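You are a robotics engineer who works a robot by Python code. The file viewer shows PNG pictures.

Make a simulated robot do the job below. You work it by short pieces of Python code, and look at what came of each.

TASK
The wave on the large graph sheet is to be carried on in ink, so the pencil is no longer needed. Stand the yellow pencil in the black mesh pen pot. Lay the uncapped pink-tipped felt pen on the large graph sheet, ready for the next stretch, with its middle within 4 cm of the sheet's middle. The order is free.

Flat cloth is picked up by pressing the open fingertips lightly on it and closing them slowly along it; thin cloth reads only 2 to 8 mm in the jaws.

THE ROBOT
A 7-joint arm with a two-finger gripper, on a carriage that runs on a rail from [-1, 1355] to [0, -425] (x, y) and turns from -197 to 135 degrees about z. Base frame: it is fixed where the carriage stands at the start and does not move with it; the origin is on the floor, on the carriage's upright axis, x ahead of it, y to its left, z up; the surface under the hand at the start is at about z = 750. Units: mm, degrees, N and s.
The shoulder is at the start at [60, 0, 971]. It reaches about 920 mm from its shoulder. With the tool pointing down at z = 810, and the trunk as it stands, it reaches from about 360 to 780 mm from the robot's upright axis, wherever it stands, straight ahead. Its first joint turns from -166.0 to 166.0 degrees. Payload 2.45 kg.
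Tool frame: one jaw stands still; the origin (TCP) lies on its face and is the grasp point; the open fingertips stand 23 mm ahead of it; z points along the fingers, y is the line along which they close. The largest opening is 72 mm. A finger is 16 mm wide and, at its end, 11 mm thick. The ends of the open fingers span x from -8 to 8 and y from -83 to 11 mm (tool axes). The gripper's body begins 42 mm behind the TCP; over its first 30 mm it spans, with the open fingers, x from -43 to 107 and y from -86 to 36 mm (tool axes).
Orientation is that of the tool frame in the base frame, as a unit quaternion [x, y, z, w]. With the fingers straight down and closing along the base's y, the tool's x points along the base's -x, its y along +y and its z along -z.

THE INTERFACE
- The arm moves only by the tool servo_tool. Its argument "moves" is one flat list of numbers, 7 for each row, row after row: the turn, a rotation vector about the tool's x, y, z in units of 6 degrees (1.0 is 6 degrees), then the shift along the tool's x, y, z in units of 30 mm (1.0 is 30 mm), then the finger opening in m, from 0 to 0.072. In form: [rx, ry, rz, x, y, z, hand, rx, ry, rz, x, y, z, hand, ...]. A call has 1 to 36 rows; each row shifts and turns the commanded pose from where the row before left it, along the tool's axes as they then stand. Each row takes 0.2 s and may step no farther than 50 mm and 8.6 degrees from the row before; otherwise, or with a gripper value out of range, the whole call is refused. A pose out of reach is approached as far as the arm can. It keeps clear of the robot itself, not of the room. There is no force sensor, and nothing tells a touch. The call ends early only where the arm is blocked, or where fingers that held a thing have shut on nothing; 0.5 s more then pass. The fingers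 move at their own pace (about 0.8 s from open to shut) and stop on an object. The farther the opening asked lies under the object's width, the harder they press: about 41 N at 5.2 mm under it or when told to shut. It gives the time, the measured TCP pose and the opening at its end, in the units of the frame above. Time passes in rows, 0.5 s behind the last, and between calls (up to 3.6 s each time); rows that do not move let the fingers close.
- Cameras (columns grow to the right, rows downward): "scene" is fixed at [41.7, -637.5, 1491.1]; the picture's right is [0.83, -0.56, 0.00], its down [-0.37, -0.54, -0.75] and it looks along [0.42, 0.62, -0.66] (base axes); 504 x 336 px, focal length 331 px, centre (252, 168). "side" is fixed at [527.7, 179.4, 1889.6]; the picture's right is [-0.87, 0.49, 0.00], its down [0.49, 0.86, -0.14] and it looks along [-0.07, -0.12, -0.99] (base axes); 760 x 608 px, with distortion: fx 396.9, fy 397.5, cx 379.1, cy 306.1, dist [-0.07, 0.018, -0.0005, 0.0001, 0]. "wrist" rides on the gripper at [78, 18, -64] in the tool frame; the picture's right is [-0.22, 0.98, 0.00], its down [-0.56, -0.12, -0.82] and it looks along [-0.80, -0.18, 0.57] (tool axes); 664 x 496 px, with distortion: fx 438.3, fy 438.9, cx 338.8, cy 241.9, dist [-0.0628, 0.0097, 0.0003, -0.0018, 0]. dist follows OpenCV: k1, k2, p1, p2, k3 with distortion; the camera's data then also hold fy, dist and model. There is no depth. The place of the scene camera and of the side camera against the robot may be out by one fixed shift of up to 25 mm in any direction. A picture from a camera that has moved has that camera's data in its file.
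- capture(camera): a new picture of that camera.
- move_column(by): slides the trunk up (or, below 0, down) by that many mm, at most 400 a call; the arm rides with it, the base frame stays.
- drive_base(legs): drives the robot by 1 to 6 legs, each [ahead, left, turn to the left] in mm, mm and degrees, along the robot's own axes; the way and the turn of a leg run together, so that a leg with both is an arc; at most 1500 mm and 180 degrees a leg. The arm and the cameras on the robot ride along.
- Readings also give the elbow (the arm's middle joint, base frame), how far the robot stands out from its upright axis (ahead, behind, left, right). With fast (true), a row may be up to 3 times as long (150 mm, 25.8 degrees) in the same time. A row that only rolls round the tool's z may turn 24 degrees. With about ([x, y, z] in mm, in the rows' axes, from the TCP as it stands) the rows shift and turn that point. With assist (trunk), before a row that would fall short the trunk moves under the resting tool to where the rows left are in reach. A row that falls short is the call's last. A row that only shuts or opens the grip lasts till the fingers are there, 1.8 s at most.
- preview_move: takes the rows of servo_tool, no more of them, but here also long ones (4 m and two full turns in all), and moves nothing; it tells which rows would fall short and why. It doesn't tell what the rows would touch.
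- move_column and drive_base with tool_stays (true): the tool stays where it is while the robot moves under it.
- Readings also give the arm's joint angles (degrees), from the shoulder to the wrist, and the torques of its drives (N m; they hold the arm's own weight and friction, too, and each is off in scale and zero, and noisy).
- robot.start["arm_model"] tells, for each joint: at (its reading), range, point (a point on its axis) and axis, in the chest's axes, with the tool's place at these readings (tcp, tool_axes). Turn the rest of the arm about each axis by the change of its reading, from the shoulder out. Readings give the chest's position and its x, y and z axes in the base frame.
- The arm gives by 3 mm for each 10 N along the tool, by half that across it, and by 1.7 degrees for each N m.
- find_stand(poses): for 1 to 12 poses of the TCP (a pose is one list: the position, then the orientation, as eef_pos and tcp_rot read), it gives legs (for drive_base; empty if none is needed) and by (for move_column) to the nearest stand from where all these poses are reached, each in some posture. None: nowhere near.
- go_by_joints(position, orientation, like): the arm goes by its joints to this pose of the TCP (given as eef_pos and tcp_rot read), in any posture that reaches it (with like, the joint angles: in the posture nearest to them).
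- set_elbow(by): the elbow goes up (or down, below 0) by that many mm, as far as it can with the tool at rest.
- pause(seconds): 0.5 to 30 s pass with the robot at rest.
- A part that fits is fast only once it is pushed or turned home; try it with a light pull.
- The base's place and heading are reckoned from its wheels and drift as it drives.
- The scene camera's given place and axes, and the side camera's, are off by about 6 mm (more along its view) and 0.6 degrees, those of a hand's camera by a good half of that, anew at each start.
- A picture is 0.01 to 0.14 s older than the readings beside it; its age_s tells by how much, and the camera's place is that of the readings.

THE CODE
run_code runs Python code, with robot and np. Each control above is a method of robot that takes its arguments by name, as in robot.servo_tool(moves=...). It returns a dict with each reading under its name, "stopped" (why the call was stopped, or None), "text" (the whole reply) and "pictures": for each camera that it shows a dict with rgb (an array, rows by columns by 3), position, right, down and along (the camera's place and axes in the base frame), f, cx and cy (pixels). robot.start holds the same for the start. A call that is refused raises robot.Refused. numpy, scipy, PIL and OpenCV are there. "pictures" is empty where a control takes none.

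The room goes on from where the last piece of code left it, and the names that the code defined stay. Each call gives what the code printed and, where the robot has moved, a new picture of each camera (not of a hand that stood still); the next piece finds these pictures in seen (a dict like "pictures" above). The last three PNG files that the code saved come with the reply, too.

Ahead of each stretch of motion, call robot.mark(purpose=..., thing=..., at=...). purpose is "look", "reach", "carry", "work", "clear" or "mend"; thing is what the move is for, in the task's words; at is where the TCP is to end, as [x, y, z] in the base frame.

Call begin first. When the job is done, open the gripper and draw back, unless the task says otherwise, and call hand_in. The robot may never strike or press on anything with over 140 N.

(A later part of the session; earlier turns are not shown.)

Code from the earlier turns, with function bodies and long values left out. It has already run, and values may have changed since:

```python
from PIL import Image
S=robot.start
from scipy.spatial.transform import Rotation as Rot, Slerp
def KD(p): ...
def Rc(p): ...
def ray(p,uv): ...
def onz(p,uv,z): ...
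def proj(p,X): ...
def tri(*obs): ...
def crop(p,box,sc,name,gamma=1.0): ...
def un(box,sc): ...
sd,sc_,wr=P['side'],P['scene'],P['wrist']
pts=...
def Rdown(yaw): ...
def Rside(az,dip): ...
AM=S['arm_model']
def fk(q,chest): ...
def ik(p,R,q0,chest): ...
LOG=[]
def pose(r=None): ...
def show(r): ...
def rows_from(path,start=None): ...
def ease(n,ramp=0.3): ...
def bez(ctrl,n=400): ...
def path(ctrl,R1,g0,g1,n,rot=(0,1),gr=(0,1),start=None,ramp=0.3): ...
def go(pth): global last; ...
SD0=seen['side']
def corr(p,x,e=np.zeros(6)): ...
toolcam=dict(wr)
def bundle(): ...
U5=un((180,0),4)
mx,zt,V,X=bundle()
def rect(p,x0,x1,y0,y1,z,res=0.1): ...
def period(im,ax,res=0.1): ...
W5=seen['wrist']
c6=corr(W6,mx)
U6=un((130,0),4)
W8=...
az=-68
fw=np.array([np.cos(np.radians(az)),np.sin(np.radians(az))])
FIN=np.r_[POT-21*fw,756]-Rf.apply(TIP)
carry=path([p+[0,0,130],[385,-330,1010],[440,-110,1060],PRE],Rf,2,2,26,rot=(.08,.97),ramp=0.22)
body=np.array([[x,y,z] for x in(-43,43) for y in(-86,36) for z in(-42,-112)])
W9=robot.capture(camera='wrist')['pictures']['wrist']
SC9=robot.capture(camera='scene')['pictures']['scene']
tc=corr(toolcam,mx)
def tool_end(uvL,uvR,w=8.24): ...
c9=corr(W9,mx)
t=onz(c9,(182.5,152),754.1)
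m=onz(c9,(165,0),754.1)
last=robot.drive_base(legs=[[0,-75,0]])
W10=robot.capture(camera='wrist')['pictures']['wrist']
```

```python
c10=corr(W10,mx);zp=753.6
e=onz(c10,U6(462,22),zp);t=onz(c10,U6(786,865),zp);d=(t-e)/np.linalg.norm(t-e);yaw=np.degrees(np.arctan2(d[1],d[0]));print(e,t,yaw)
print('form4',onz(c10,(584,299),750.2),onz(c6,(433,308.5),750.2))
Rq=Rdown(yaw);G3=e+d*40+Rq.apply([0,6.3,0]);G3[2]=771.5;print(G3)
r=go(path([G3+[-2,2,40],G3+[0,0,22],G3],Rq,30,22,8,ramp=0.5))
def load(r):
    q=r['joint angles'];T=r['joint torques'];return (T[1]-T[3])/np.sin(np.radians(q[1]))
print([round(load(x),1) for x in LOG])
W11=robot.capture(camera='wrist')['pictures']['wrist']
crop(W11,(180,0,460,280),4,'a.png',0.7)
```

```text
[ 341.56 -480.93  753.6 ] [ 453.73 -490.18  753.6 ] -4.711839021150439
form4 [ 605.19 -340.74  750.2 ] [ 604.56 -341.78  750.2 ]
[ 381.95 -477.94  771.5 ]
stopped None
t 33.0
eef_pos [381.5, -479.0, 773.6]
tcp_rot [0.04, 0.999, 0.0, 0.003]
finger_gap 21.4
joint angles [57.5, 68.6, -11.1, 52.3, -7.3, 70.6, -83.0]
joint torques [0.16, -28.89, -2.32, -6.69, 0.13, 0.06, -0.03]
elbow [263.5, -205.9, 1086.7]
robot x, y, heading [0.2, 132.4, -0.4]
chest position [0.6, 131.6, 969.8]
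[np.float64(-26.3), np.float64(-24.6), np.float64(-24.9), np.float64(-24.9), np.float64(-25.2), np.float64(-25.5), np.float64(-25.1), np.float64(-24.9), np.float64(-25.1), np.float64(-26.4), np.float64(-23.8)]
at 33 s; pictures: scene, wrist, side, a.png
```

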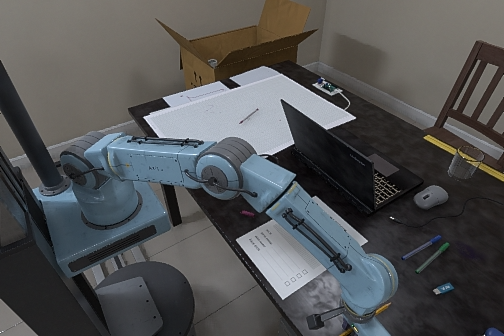

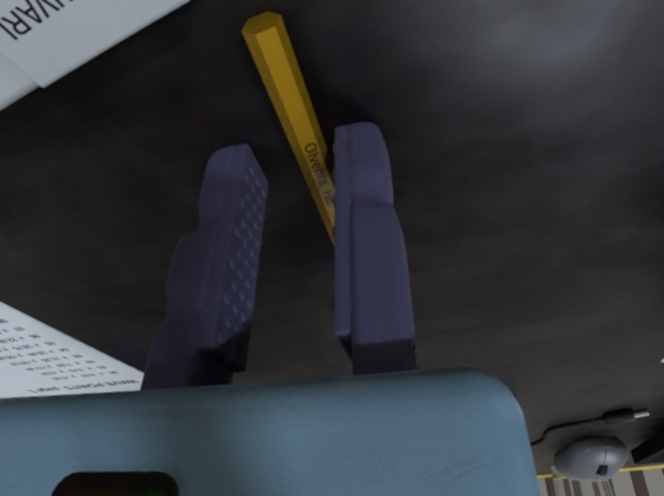

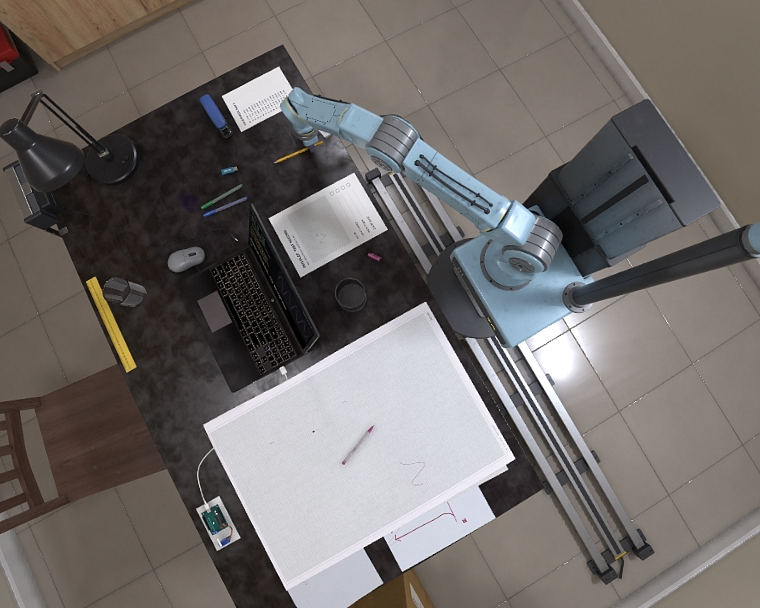

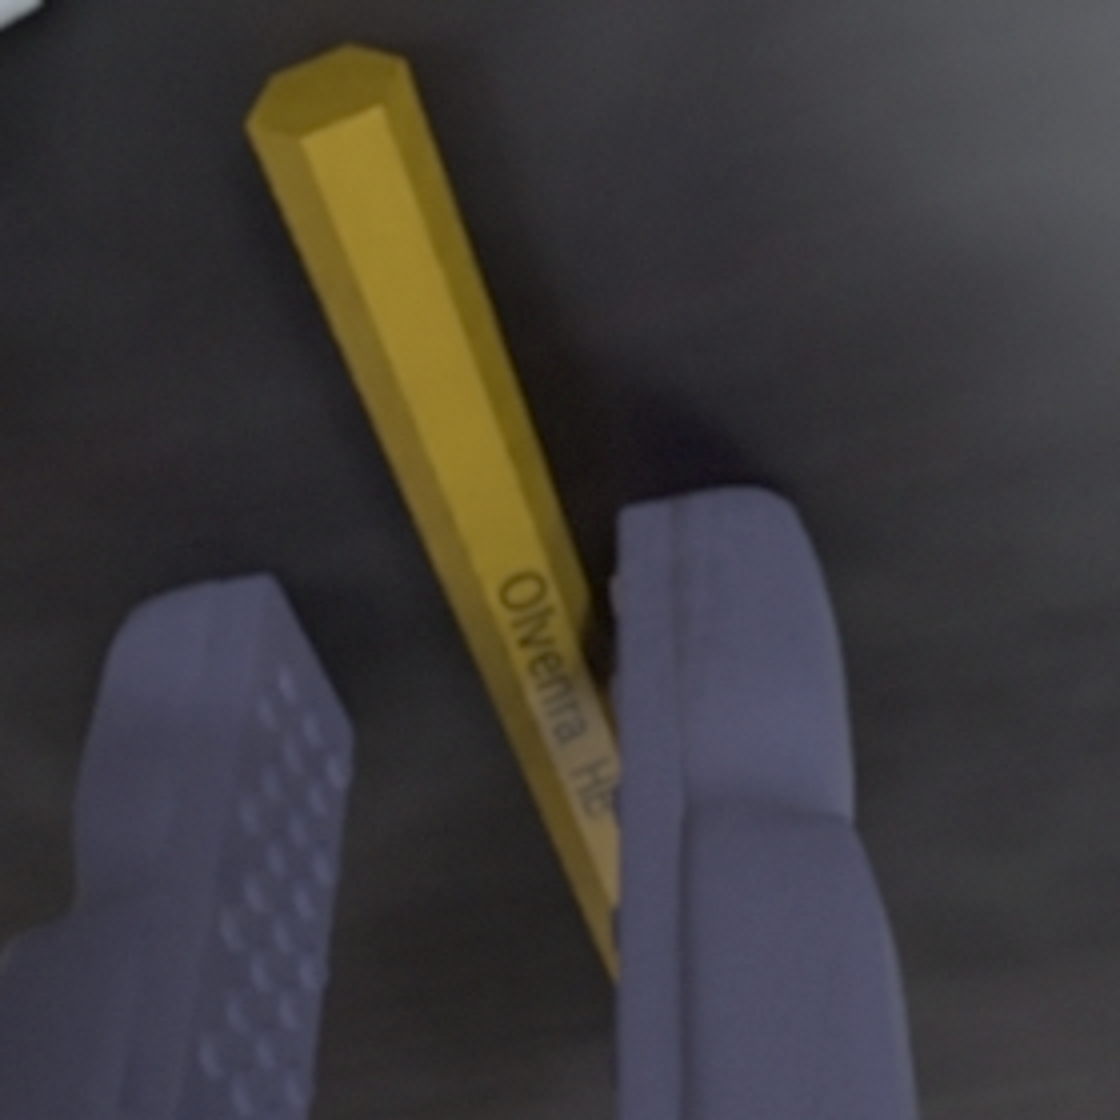

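```python
rs=[robot.capture(camera='wrist') for _ in range(8)]
print(list(rs[0].keys()))
print([x.get('joint torques') for x in rs]); print([x['pictures']['wrist']['position'] for x in rs[:3]])
print('end',tool_end(U5(245,123),U5(409,60)), onz(tc,U5(245,123),19.3),onz(tc,U5(409,60),19.3))
for nm,a,b in [('W7',(352,331),(519,720)),('W8',(455,311),(598,709)),('W11',(342,122),(524,589))]:
    print(nm,np.linalg.norm(onz(tc,U5(*a),15.7)-onz(tc,U5(*b),15.7)))
# gravity fit for joint 2
rowsA=[];y=[]
for x in [S]+LOG:
    q=x['joint angles'];pp,RR,J=fk(q,np.zeros(3));a=Rot.from_rotvec([0,0,-np.radians(q[0]-AM['at'][0])]).apply(AM['axis'][1])
    lev=lambda P_:np.dot(np.cross(P_-J[1],[0,0,1]),a)/1000
    rowsA.append([lev(J[3]),lev(J[5]),1]);y.append(x['joint torques'][1]); print(x['eef_pos'][2],round(pp[2]+x['chest position'][2],1),end=' | ')
rowsA=np.array(rowsA);y=np.array(y);w=np.linalg.lstsq(rowsA[:-1],y[:-1],rcond=None)[0];print();print(w,y-rowsA@w)
```

```text
['stopped', 'text', 'taken', 'pictures']
[None, None, None, None, None, None, None, None]
[array([ 305.6, -454.9,  836.9]), array([ 305.6, -454.9,  836.9]), array([ 305.6, -454.9,  836.9])]
end [42.59 -4.44 13.11] [ 39.   -10.65  19.3 ] [40.18 -1.82 19.3 ]
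W7 30.349025098549365
W8 30.423854553534728
W11 30.297765615565297
1026.3 1026.2 | 838.6 837.7 | 790.1 790.8 | 776.0 776.2 | 777.4 776.8 | 801.6 801.0 | 845.4 843.4 | 773.8 772.4 | 773.3 772.5 | 905.3 903.5 | 834.0 833.2 | 773.6 771.8 | 
[28.73 27.45 -0.35] [ 0.12 -0.22  0.33  0.04  0.16  0.29  0.04  0.16 -0.06 -0.06 -0.8   1.59]
at 33 s; pictures: none, as the robot has not moved
```

```python
p,R=pose(); GP=4.8
r=go([(p,R,16),(p,R,12),(p,R,GP),(p,R,GP)])
W12=robot.capture(camera='wrist')['pictures']['wrist']
robot.mark(purpose='carry',thing='yellow pencil',at=[505,-26,878])
r=go([(p+[0,0,h],R,GP) for h in (3,8,15,20)])
W13=robot.capture(camera='wrist')['pictures']['wrist']
crop(W12,(180,0,460,280),4,'a.png',0.7);crop(W13,(180,0,460,280),4,'b.png',0.7)
```

```text
stopped None
t 34.6
eef_pos [381.7, -479.0, 773.6]
tcp_rot [0.04, 0.999, 0.001, 0.003]
finger_gap 8.0
joint angles [57.5, 68.6, -11.0, 52.3, -7.2, 70.6, -83.0]
joint torques [0.14, -28.95, -1.85, -6.37, 0.24, 0.46, -0.01]
elbow [264.2, -203.1, 1084.1]
robot x, y, heading [0.2, 132.3, -0.4]
chest position [0.6, 131.5, 969.7]
stopped None
t 35.8
eef_pos [381.7, -479.1, 790.8]
tcp_rot [0.04, 0.999, 0.001, 0.003]
finger_gap 8.0
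joint angles [57.5, 67.2, -11.2, 52.3, -7.9, 72.3, -83.5]
joint torques [0.62, -31.11, -2.34, -7.61, -0.09, 0.3, -0.07]
elbow [259.2, -201.2, 1093.1]
robot x, y, heading [0.2, 132.3, -0.4]
chest position [0.7, 131.4, 969.7]
at 36 s; pictures: scene, wrist, side, a.png, b.png
```

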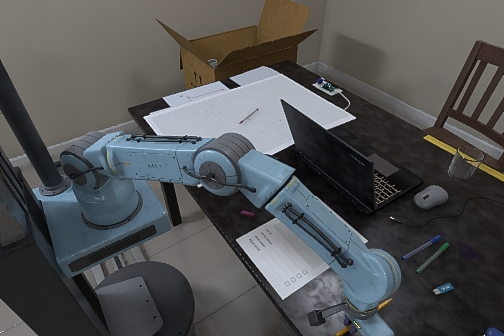

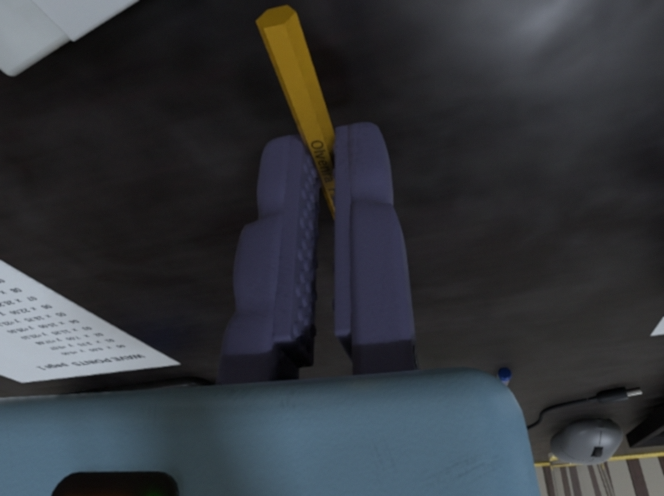

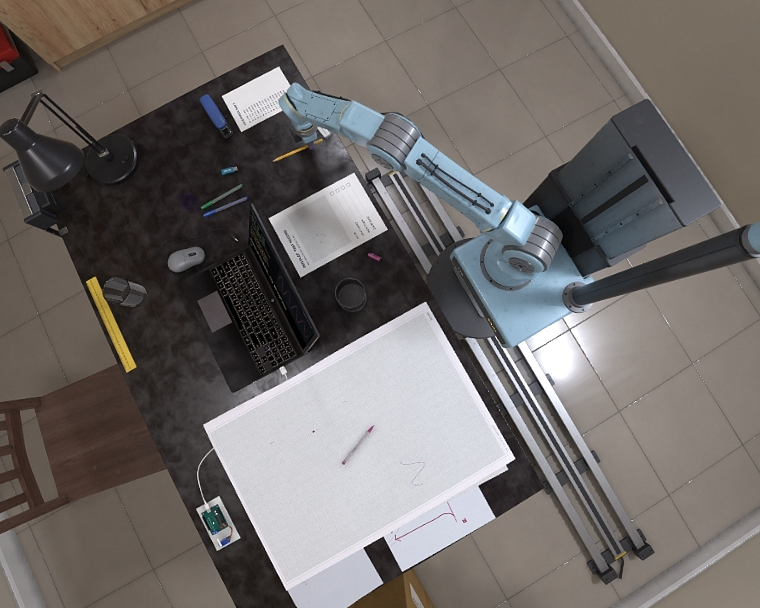

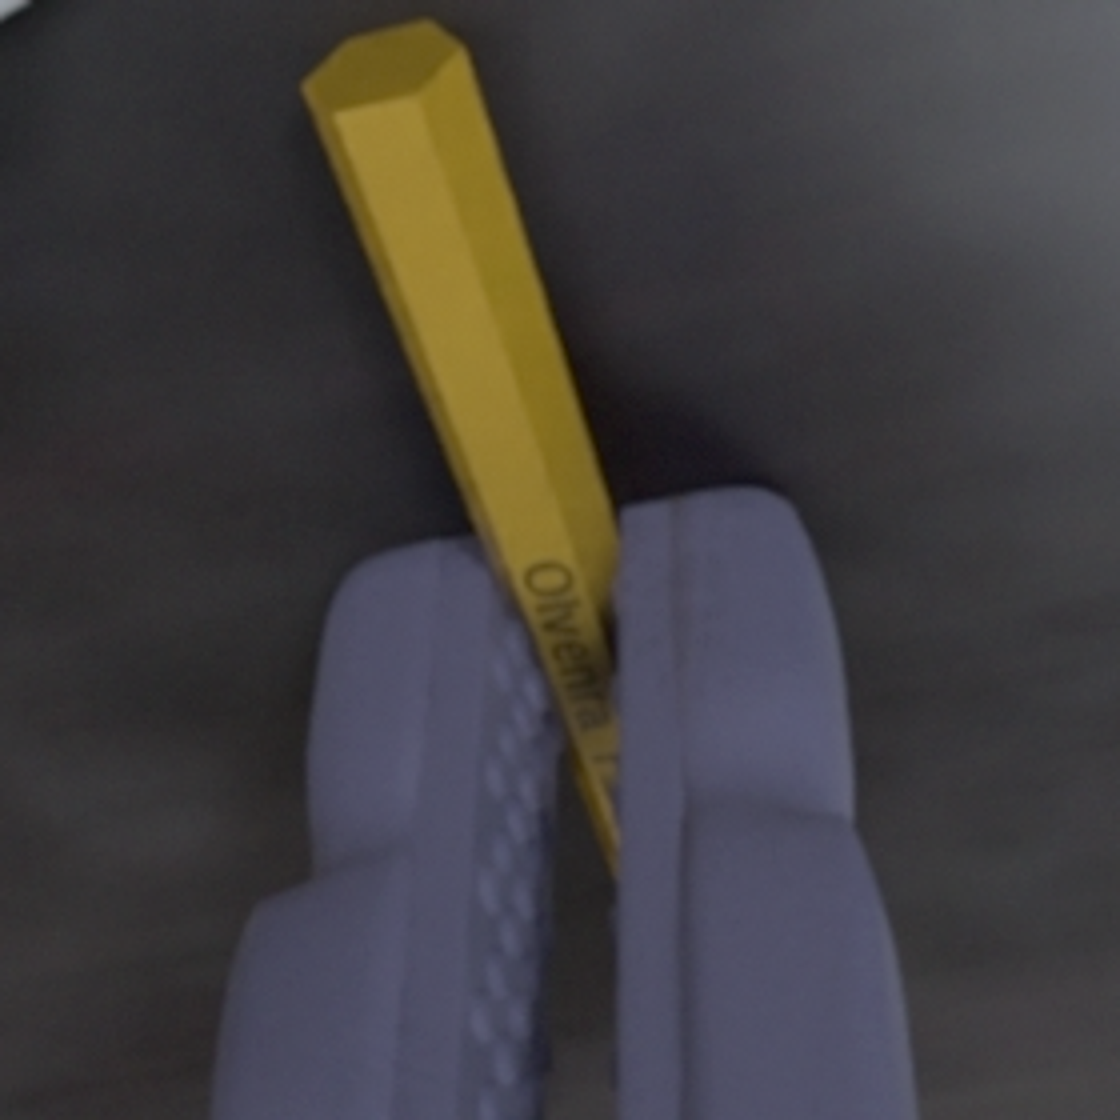

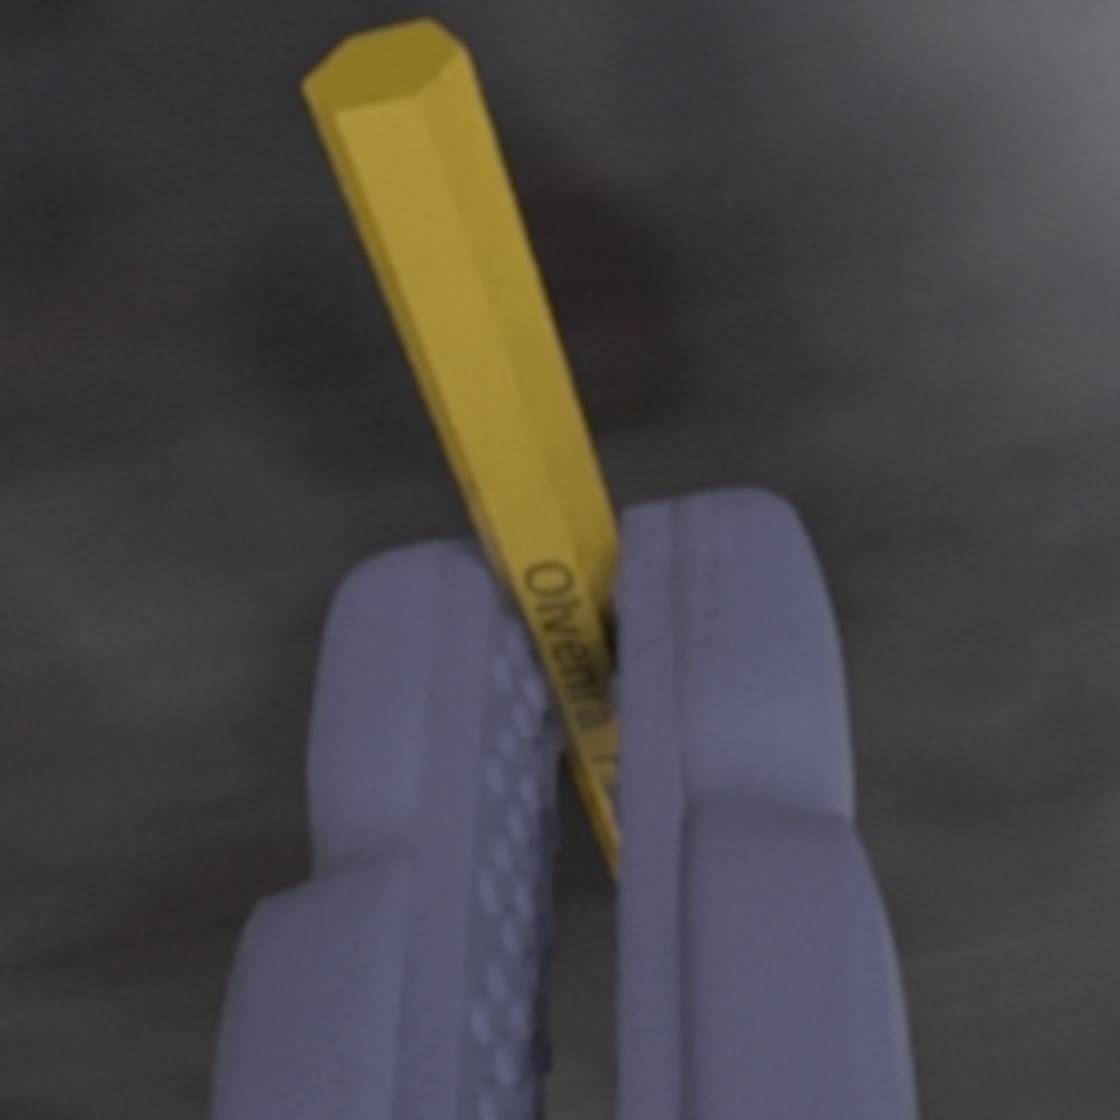

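```python
TIP=np.array([-127.5,-3.6,19.3]); POT=np.array([501,-2.5]); Rf=Rside(az,28)
PRE=np.r_[POT-8*fw,866]-Rf.apply(TIP); FIN=np.r_[POT-21*fw,756]-Rf.apply(TIP); print(PRE,FIN)
p,R=pose()
carry=path([p+[0,20,60],[390,-330,900],[440,-140,1040],PRE],Rf,GP,GP,32,rot=(.03,.98),ramp=0.22)
T=np.array([pp+RR.apply(TIP) for pp,RR,g in carry]); print(T[::2].round()); bx=max((pp+RR.apply(body))[:,0].max() for pp,RR,g in carry); print(bx)
near=np.linalg.norm(T[:,:2]-POT,axis=1)<70; print(T[near,2].min())
txt=robot.preview_move(moves=rows_from(carry+path([FIN],Rf,GP,GP,4,start=(PRE,Rf))))['text'];print(txt)
if T[near,2].min()>860 and bx<590 and 'every row is in reach' in txt:
    r=go(carry)
    W14=robot.capture(camera='wrist')['pictures']['wrist']; SC14=robot.capture(camera='scene')['pictures']['scene']
    crop(W14,(200,130,480,400),4,'a.png',0.6); crop(SC14,(200,40,340,210),6,'b.png',0.7)
```

```text
[510.7  -36.13 987.64] [505.83 -24.08 877.64]
[[ 509. -492.  775.]
 [ 509. -483.  788.]
 [ 510. -454.  803.]
 [ 511. -410.  819.]
 [ 510. -362.  832.]
 [ 509. -315.  843.]
 [ 505. -270.  852.]
 [ 501. -227.  860.]
 [ 497. -186.  867.]
 [ 492. -148.  873.]
 [ 488. -112.  878.]
 [ 485.  -79.  882.]
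 [ 485.  -49.  883.]
 [ 487.  -24.  879.]
 [ 491.   -8.  873.]
 [ 496.    2.  867.]]
584.1129799409007
866.0
every row is in reach
stopped None
t 42.7
eef_pos [513.3, -35.8, 987.8]
tcp_rot [0.71, -0.48, 0.427, 0.288]
finger_gap 8.0
joint angles [-48.1, 43.1, -69.3, 126.1, -84.1, 16.5, -42.9]
joint torques [1.17, -16.4, -7.59, -4.97, 0.05, 1.02, 0.07]
elbow [281.2, 316.5, 1260.2]
robot x, y, heading [0.2, 132.3, -0.4]
chest position [0.7, 131.4, 970.1]
at 43 s; pictures: scene, wrist, side, a.png, b.png
```

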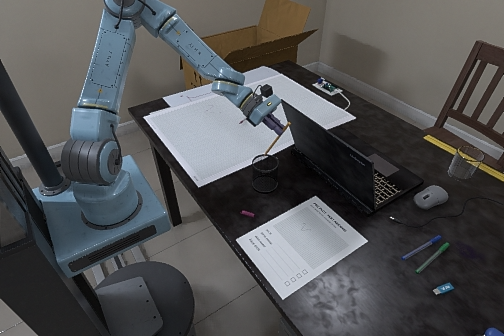

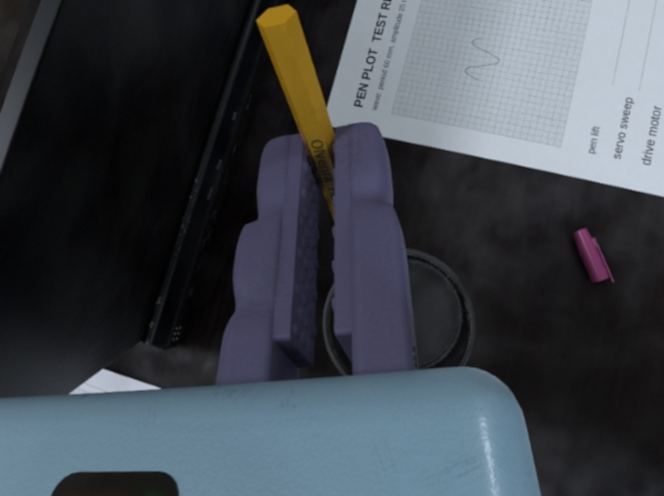

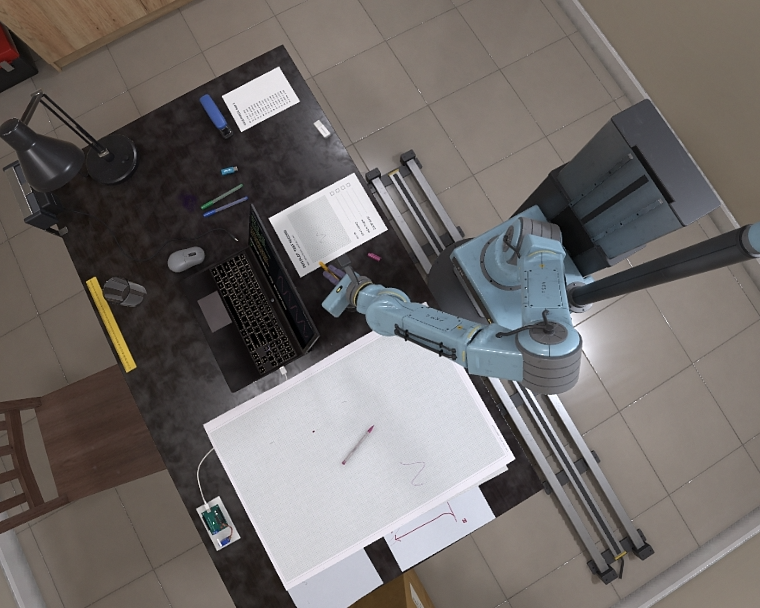

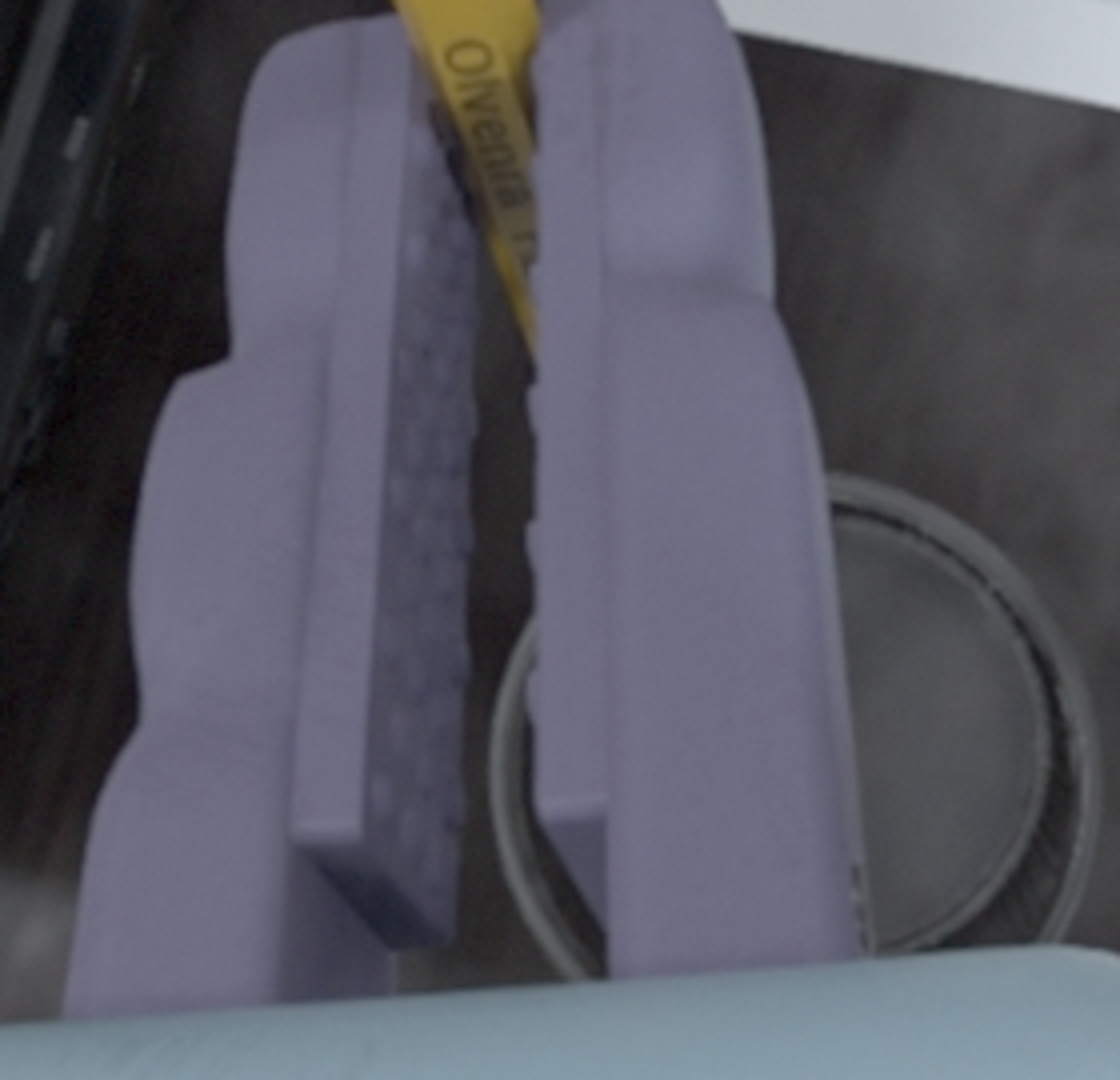

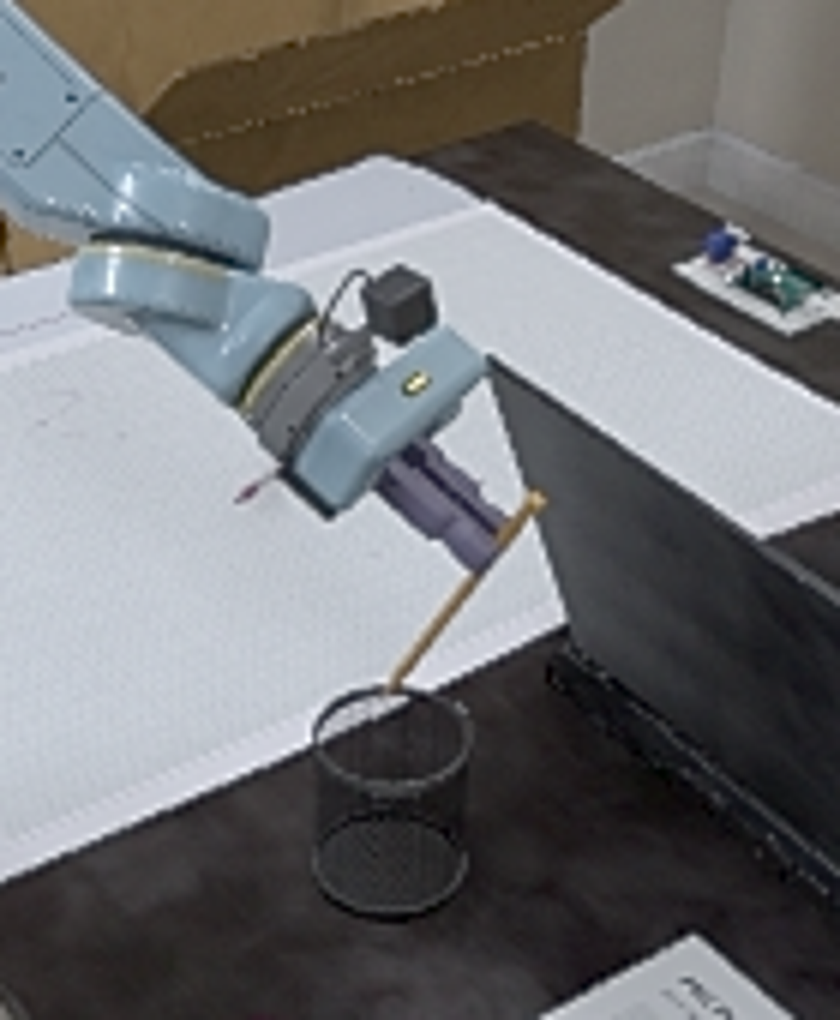

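```python
c14=corr(W14,mx);U9=un((200,130),4)
def circ(P_):
    A_=np.c_[2*P_[:,:2],np.ones(len(P_))];s=np.linalg.lstsq(A_,(P_[:,:2]**2).sum(1),rcond=None)[0];return s[:2],np.sqrt(s[2]+s[0]**2+s[1]**2)
rim_o=[(830,471),(940,500),(1030,582),(1085,680),(1101,790),(1085,885),(1060,938),(535,618),(500,690),(488,770),(505,875),(560,975)]
rim_i=[(832,500),(930,527),(1010,600),(1060,690),(1076,790),(1062,880),(535,665),(517,770),(535,880),(588,975)]
bot=[(835,515),(930,548),(1005,620),(1049,740),(1020,860),(925,943)]
for z in (836,841,846): print(z,circ(np.array([onz(c14,U9(*u),z) for u in rim_o])),circ(np.array([onz(c14,U9(*u),z) for u in rim_i])))
print(circ(np.array([onz(c14,U9(*u),756) for u in bot])))
p,R=pose();print('tip',p+R.apply(TIP))
print('lap top edge',onz(c14,(50,0),983),onz(c14,(0,165),983))
print('cam',R.inv().apply(W14['position']-p), fk(last['joint angles'],np.array(last['chest position']))[0])
```

```text
836 (array([500.19,  -2.94]), np.float64(43.29971804247858)) (array([499.88,  -2.49]), np.float64(39.771360815081685))
841 (array([499.99,  -3.38]), np.float64(42.440466376883165)) (array([499.69,  -2.94]), np.float64(38.982126853109484))
846 (array([499.8 ,  -3.82]), np.float64(41.581214711293455)) (array([499.5,  -3.4]), np.float64(38.192892891128835))
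(array([499.46,  -3.21]), np.float64(41.62390167671771))
tip [500.78   5.29 866.16]
lap top edge [624.45 -82.05 983.  ] [622.31 -27.28 983.  ]
cam [ 78.4   17.27 -64.11] [514.04 -31.52 986.4 ]
at 43 s; pictures: none, as the robot has not moved
```

```python
POT=np.array([499.7,-3.1]); FIN=np.r_[POT-22*fw,755.5]-Rf.apply(TIP); print(FIN)
r=go(path([FIN],Rf,GP,GP,10,ramp=0.45))
W15=robot.capture(camera='wrist')['pictures']['wrist']; SC15=robot.capture(camera='scene')['pictures']['scene']
crop(SC15,(225,105,315,205),11,'b.png',0.6)
```

```text
[504.16 -23.75 877.14]
stopped None
t 44.9
eef_pos [503.2, -24.1, 878.0]
tcp_rot [0.709, -0.481, 0.428, 0.288]
finger_gap 8.0
joint angles [-39.8, 51.9, -53.0, 130.2, -117.4, 25.1, -1.5]
joint torques [0.4, -18.06, -4.77, -1.65, 0.05, 0.34, 0.07]
elbow [336.8, 319.4, 1204.9]
robot x, y, heading [0.2, 132.3, -0.4]
chest position [0.6, 131.3, 969.6]
at 45 s; pictures: scene, wrist, side, b.png
```

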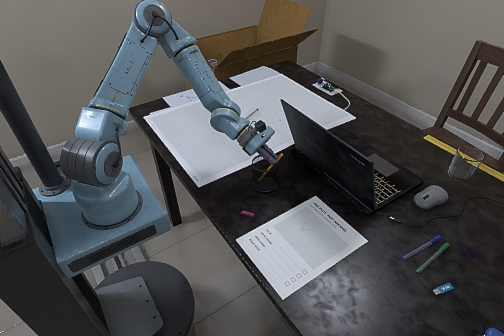

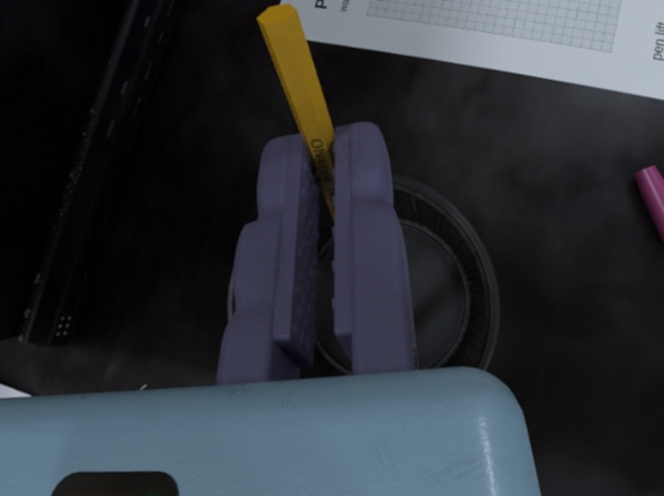

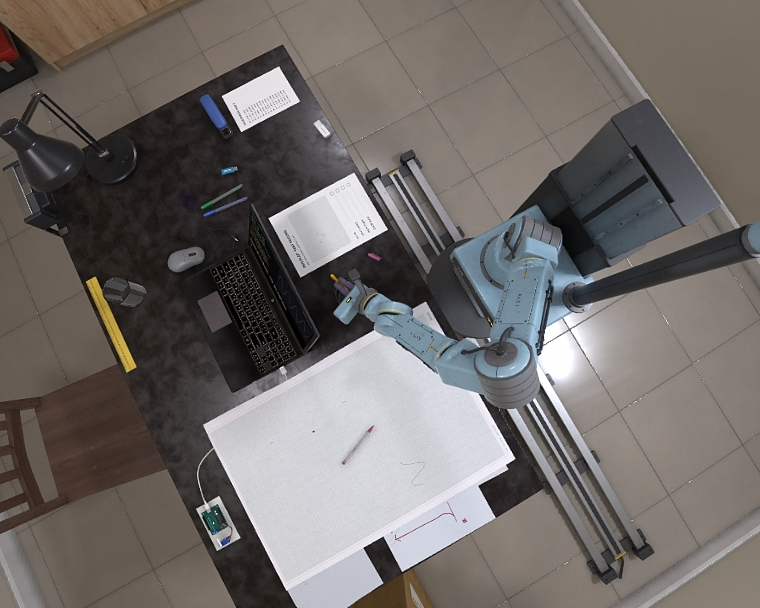

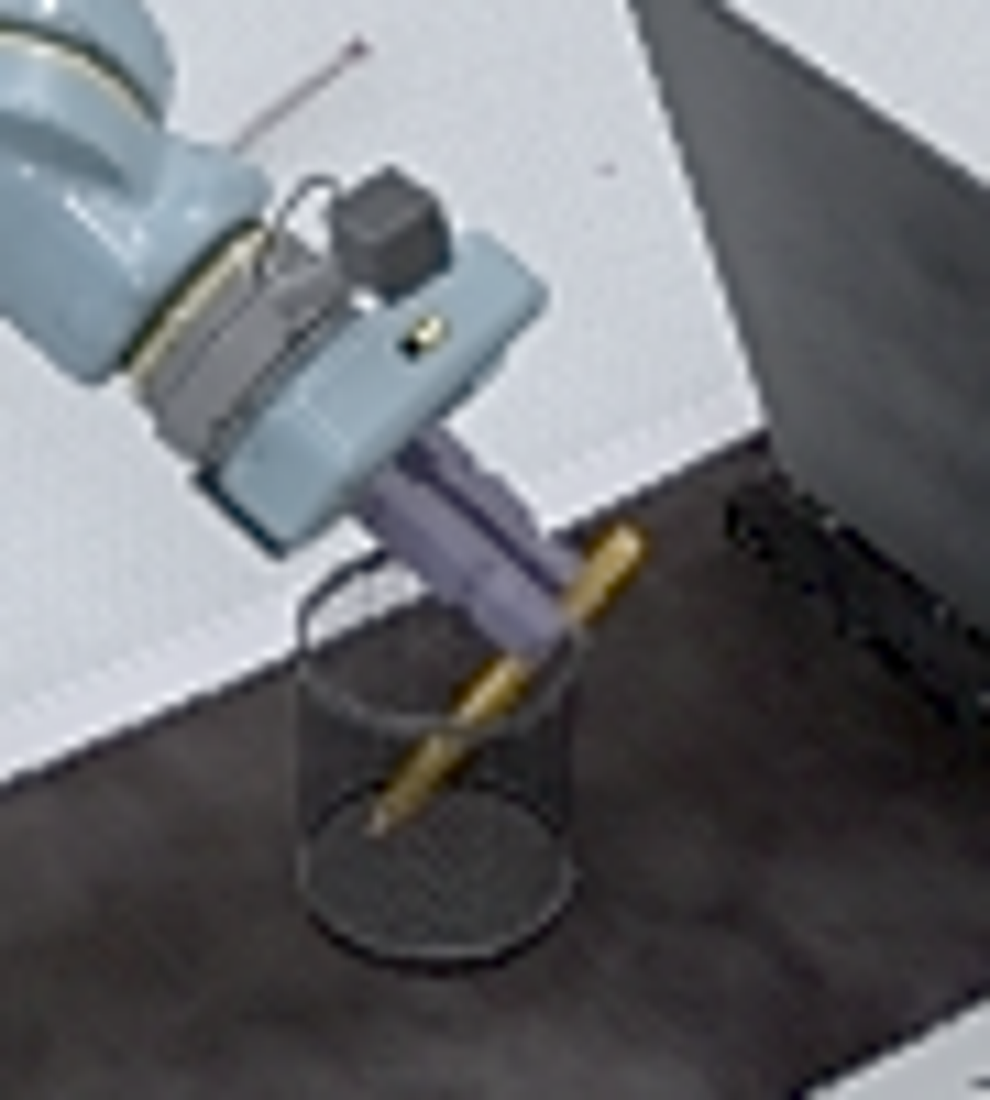

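```python
p,R=pose(); p1=p+[0,0,-2]; OUT=p1+R.apply([0,0,-85])+[0,0,55]
robot.mark(purpose='clear',thing='yellow pencil',at=OUT.round().tolist())
r=go([(p1,R,GP),(p1,R,14),(p1,R,24)]+path([p1+R.apply([0,0,-45]),OUT],R,24,50,8,start=(p1,R),ramp=0.45))
W16=robot.capture(camera='wrist')['pictures']['wrist']; SC16=robot.capture(camera='scene')['pictures']['scene']; SD16=robot.capture(camera='side')['pictures']['side']
crop(SC16,(225,105,315,205),10,'a.png',0.6)
Image.fromarray(np.clip(np.abs(SD16['rgb'].astype(int)-SD0['rgb'].astype(int))*3,0,255).astype(np.uint8)).resize((1140,912)).save('b.png')
crop(SD16,(320,405,400,485),10,'c.png')
```

```text
stopped None
t 47.9
eef_pos [474.7, 48.6, 968.5]
tcp_rot [0.711, -0.479, 0.427, 0.288]
finger_gap 48.8
joint angles [-60.0, 39.4, -64.4, 132.7, -80.5, 29.2, -44.6]
joint torques [1.06, -14.94, -6.91, -4.55, -0.14, 0.95, 0.15]
elbow [226.0, 345.3, 1273.1]
robot x, y, heading [0.2, 132.3, -0.4]
chest position [0.8, 132.6, 972.1]
at 48 s; pictures: scene, wrist, side, a.png, b.png, c.png
```

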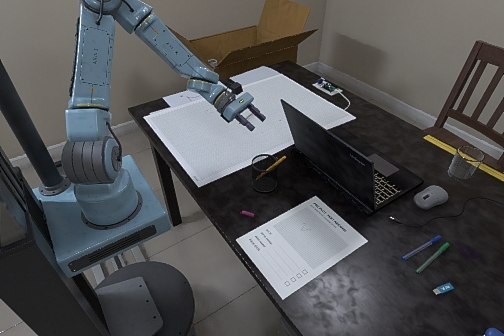

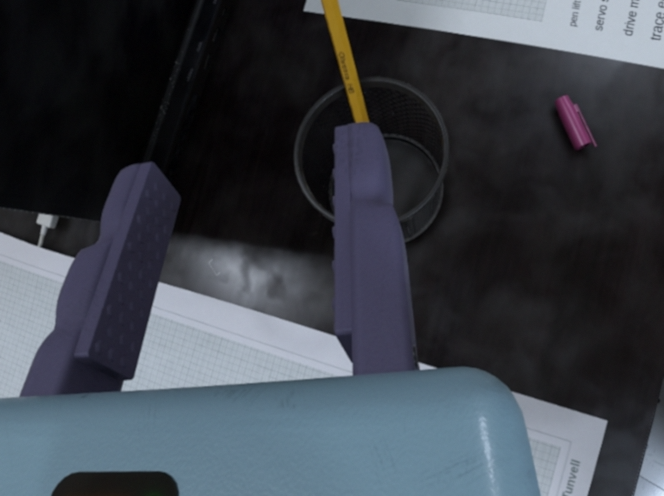

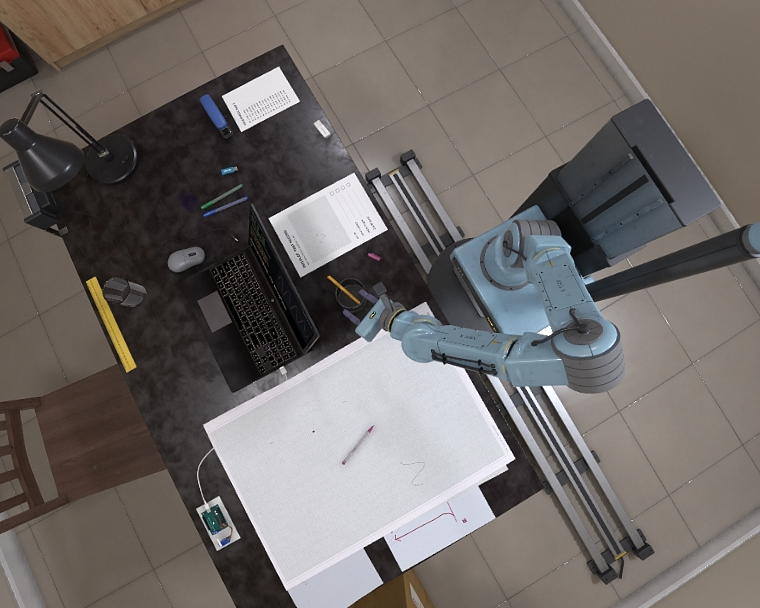

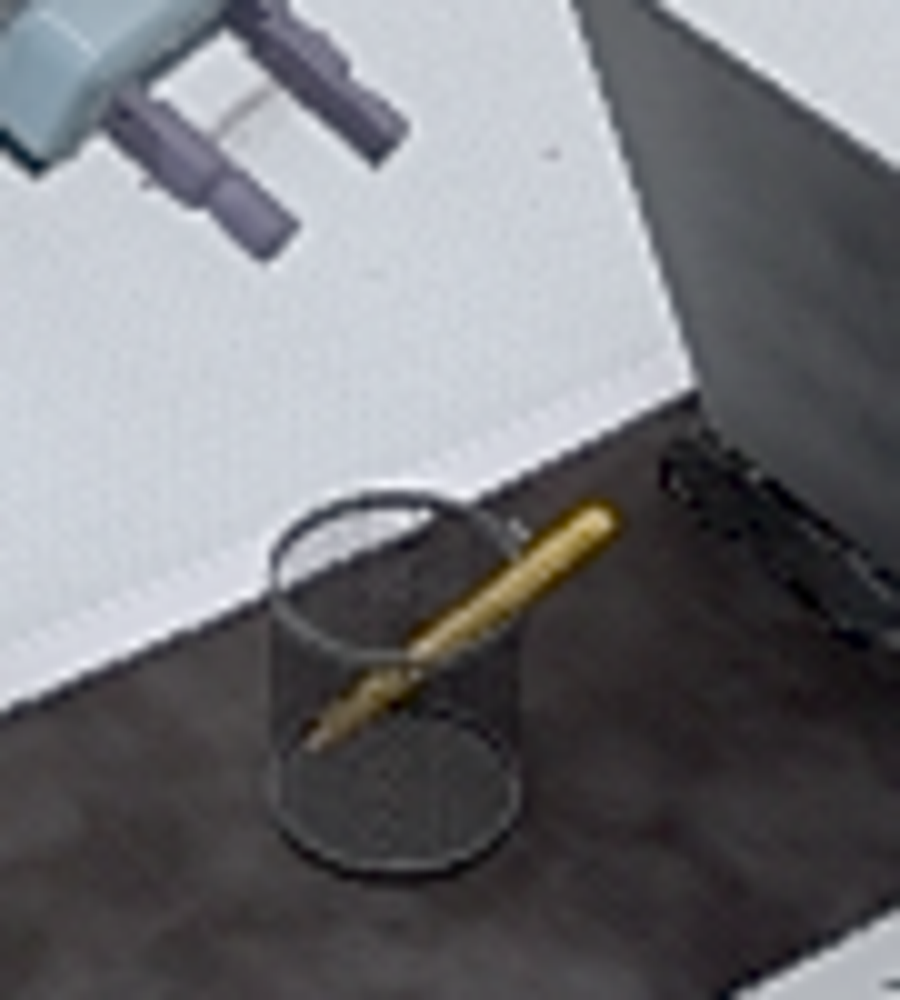

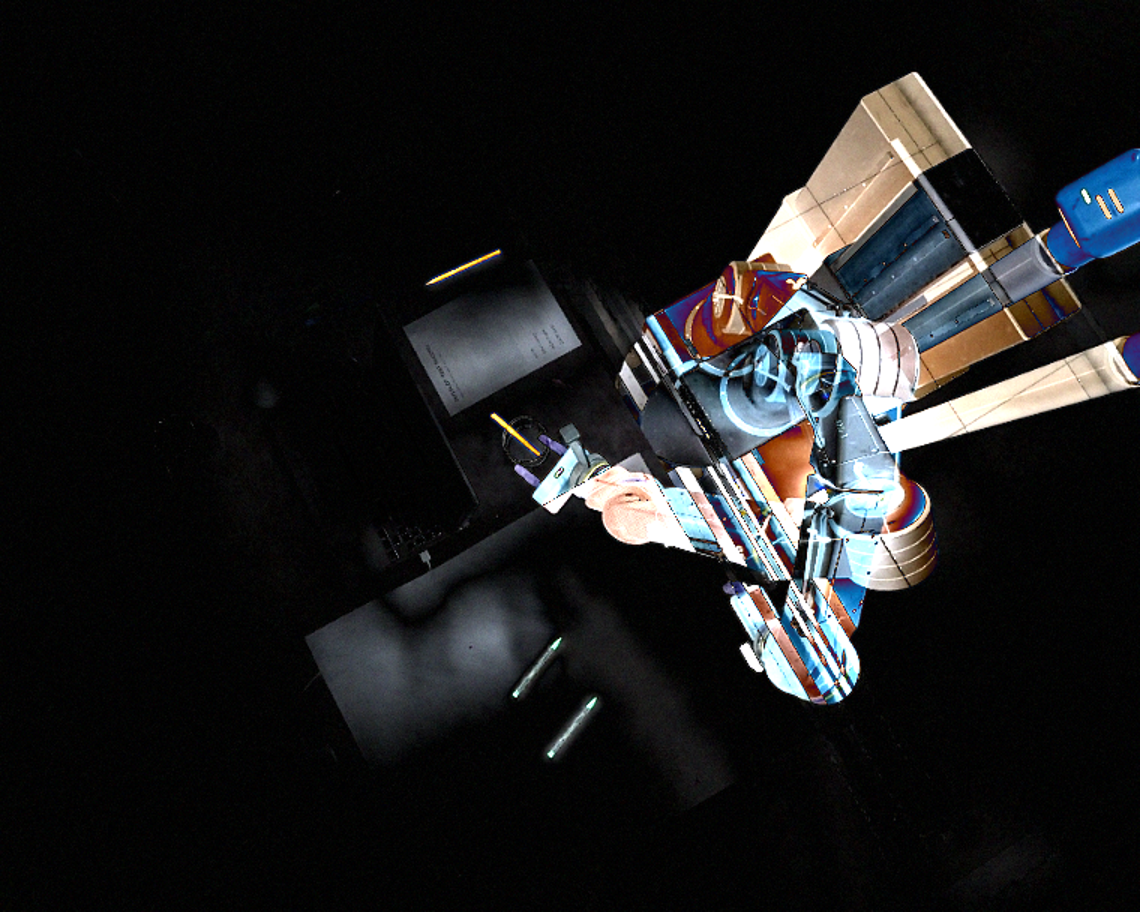

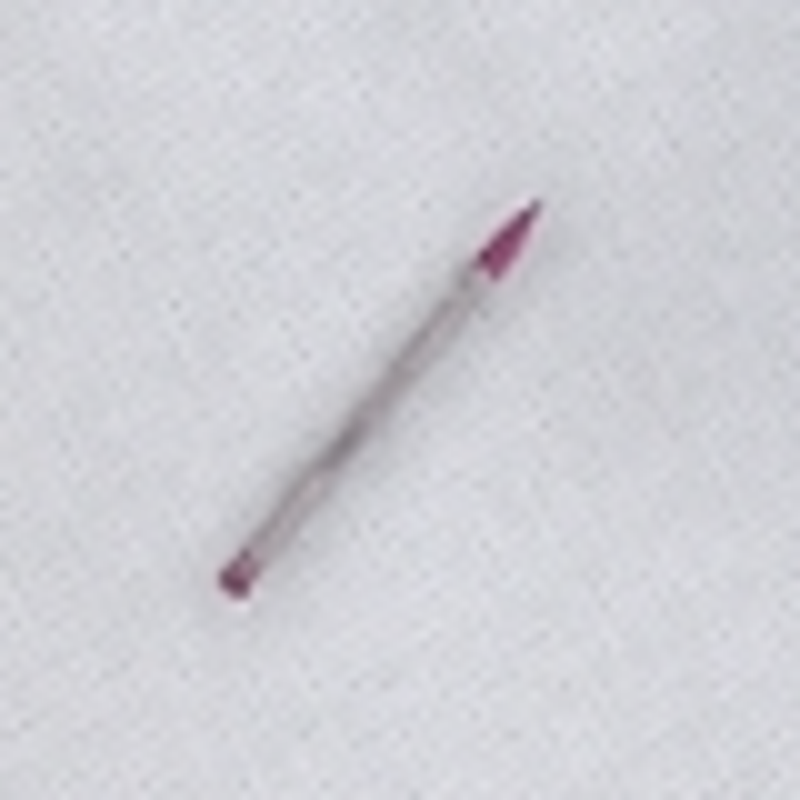

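```python
U10=un((320,405),10)
m=(onz(SD16,U10(540,200),755.5)+onz(SD16,U10(227,593),755.5))/2
c=np.mean([onz(sd,pts[k][0],751) for k in('sheet1','sheet2','sheet3','sheet4')],0); print('pen from middle',np.linalg.norm((m-c)[:2]))
W17=robot.capture(camera='wrist')['pictures']['wrist']
def yel(p):
    a=p['rgb'].astype(int);k=(a[...,0]>100)&(a[...,0]-a[...,2]>60)&(a[...,1]>70);return np.argwhere(k).mean(0),k.sum()
print(yel(W16),yel(seen['wrist']),yel(W17))
c17=corr(W17,mx);print('pot',circ(np.array([onz(c17,u,843) for u in [(293.5,155),(378,76.5),(449.5,148),(312,104),(430,100),(310,203),(432,195)]])))
```

```text
pen from middle 2.376574914491876
(array([ 58.5, 344.9]), np.int64(1853)) (array([ 58.01, 344.82]), np.int64(1773)) (array([ 58.04, 344.83]), np.int64(1776))
pot (array([500.28,  -5.4 ]), np.float64(42.13812678574429))
at 48 s; pictures: none, as the robot has not moved
```

Request:
hand_in()

```text
Handed in.
```

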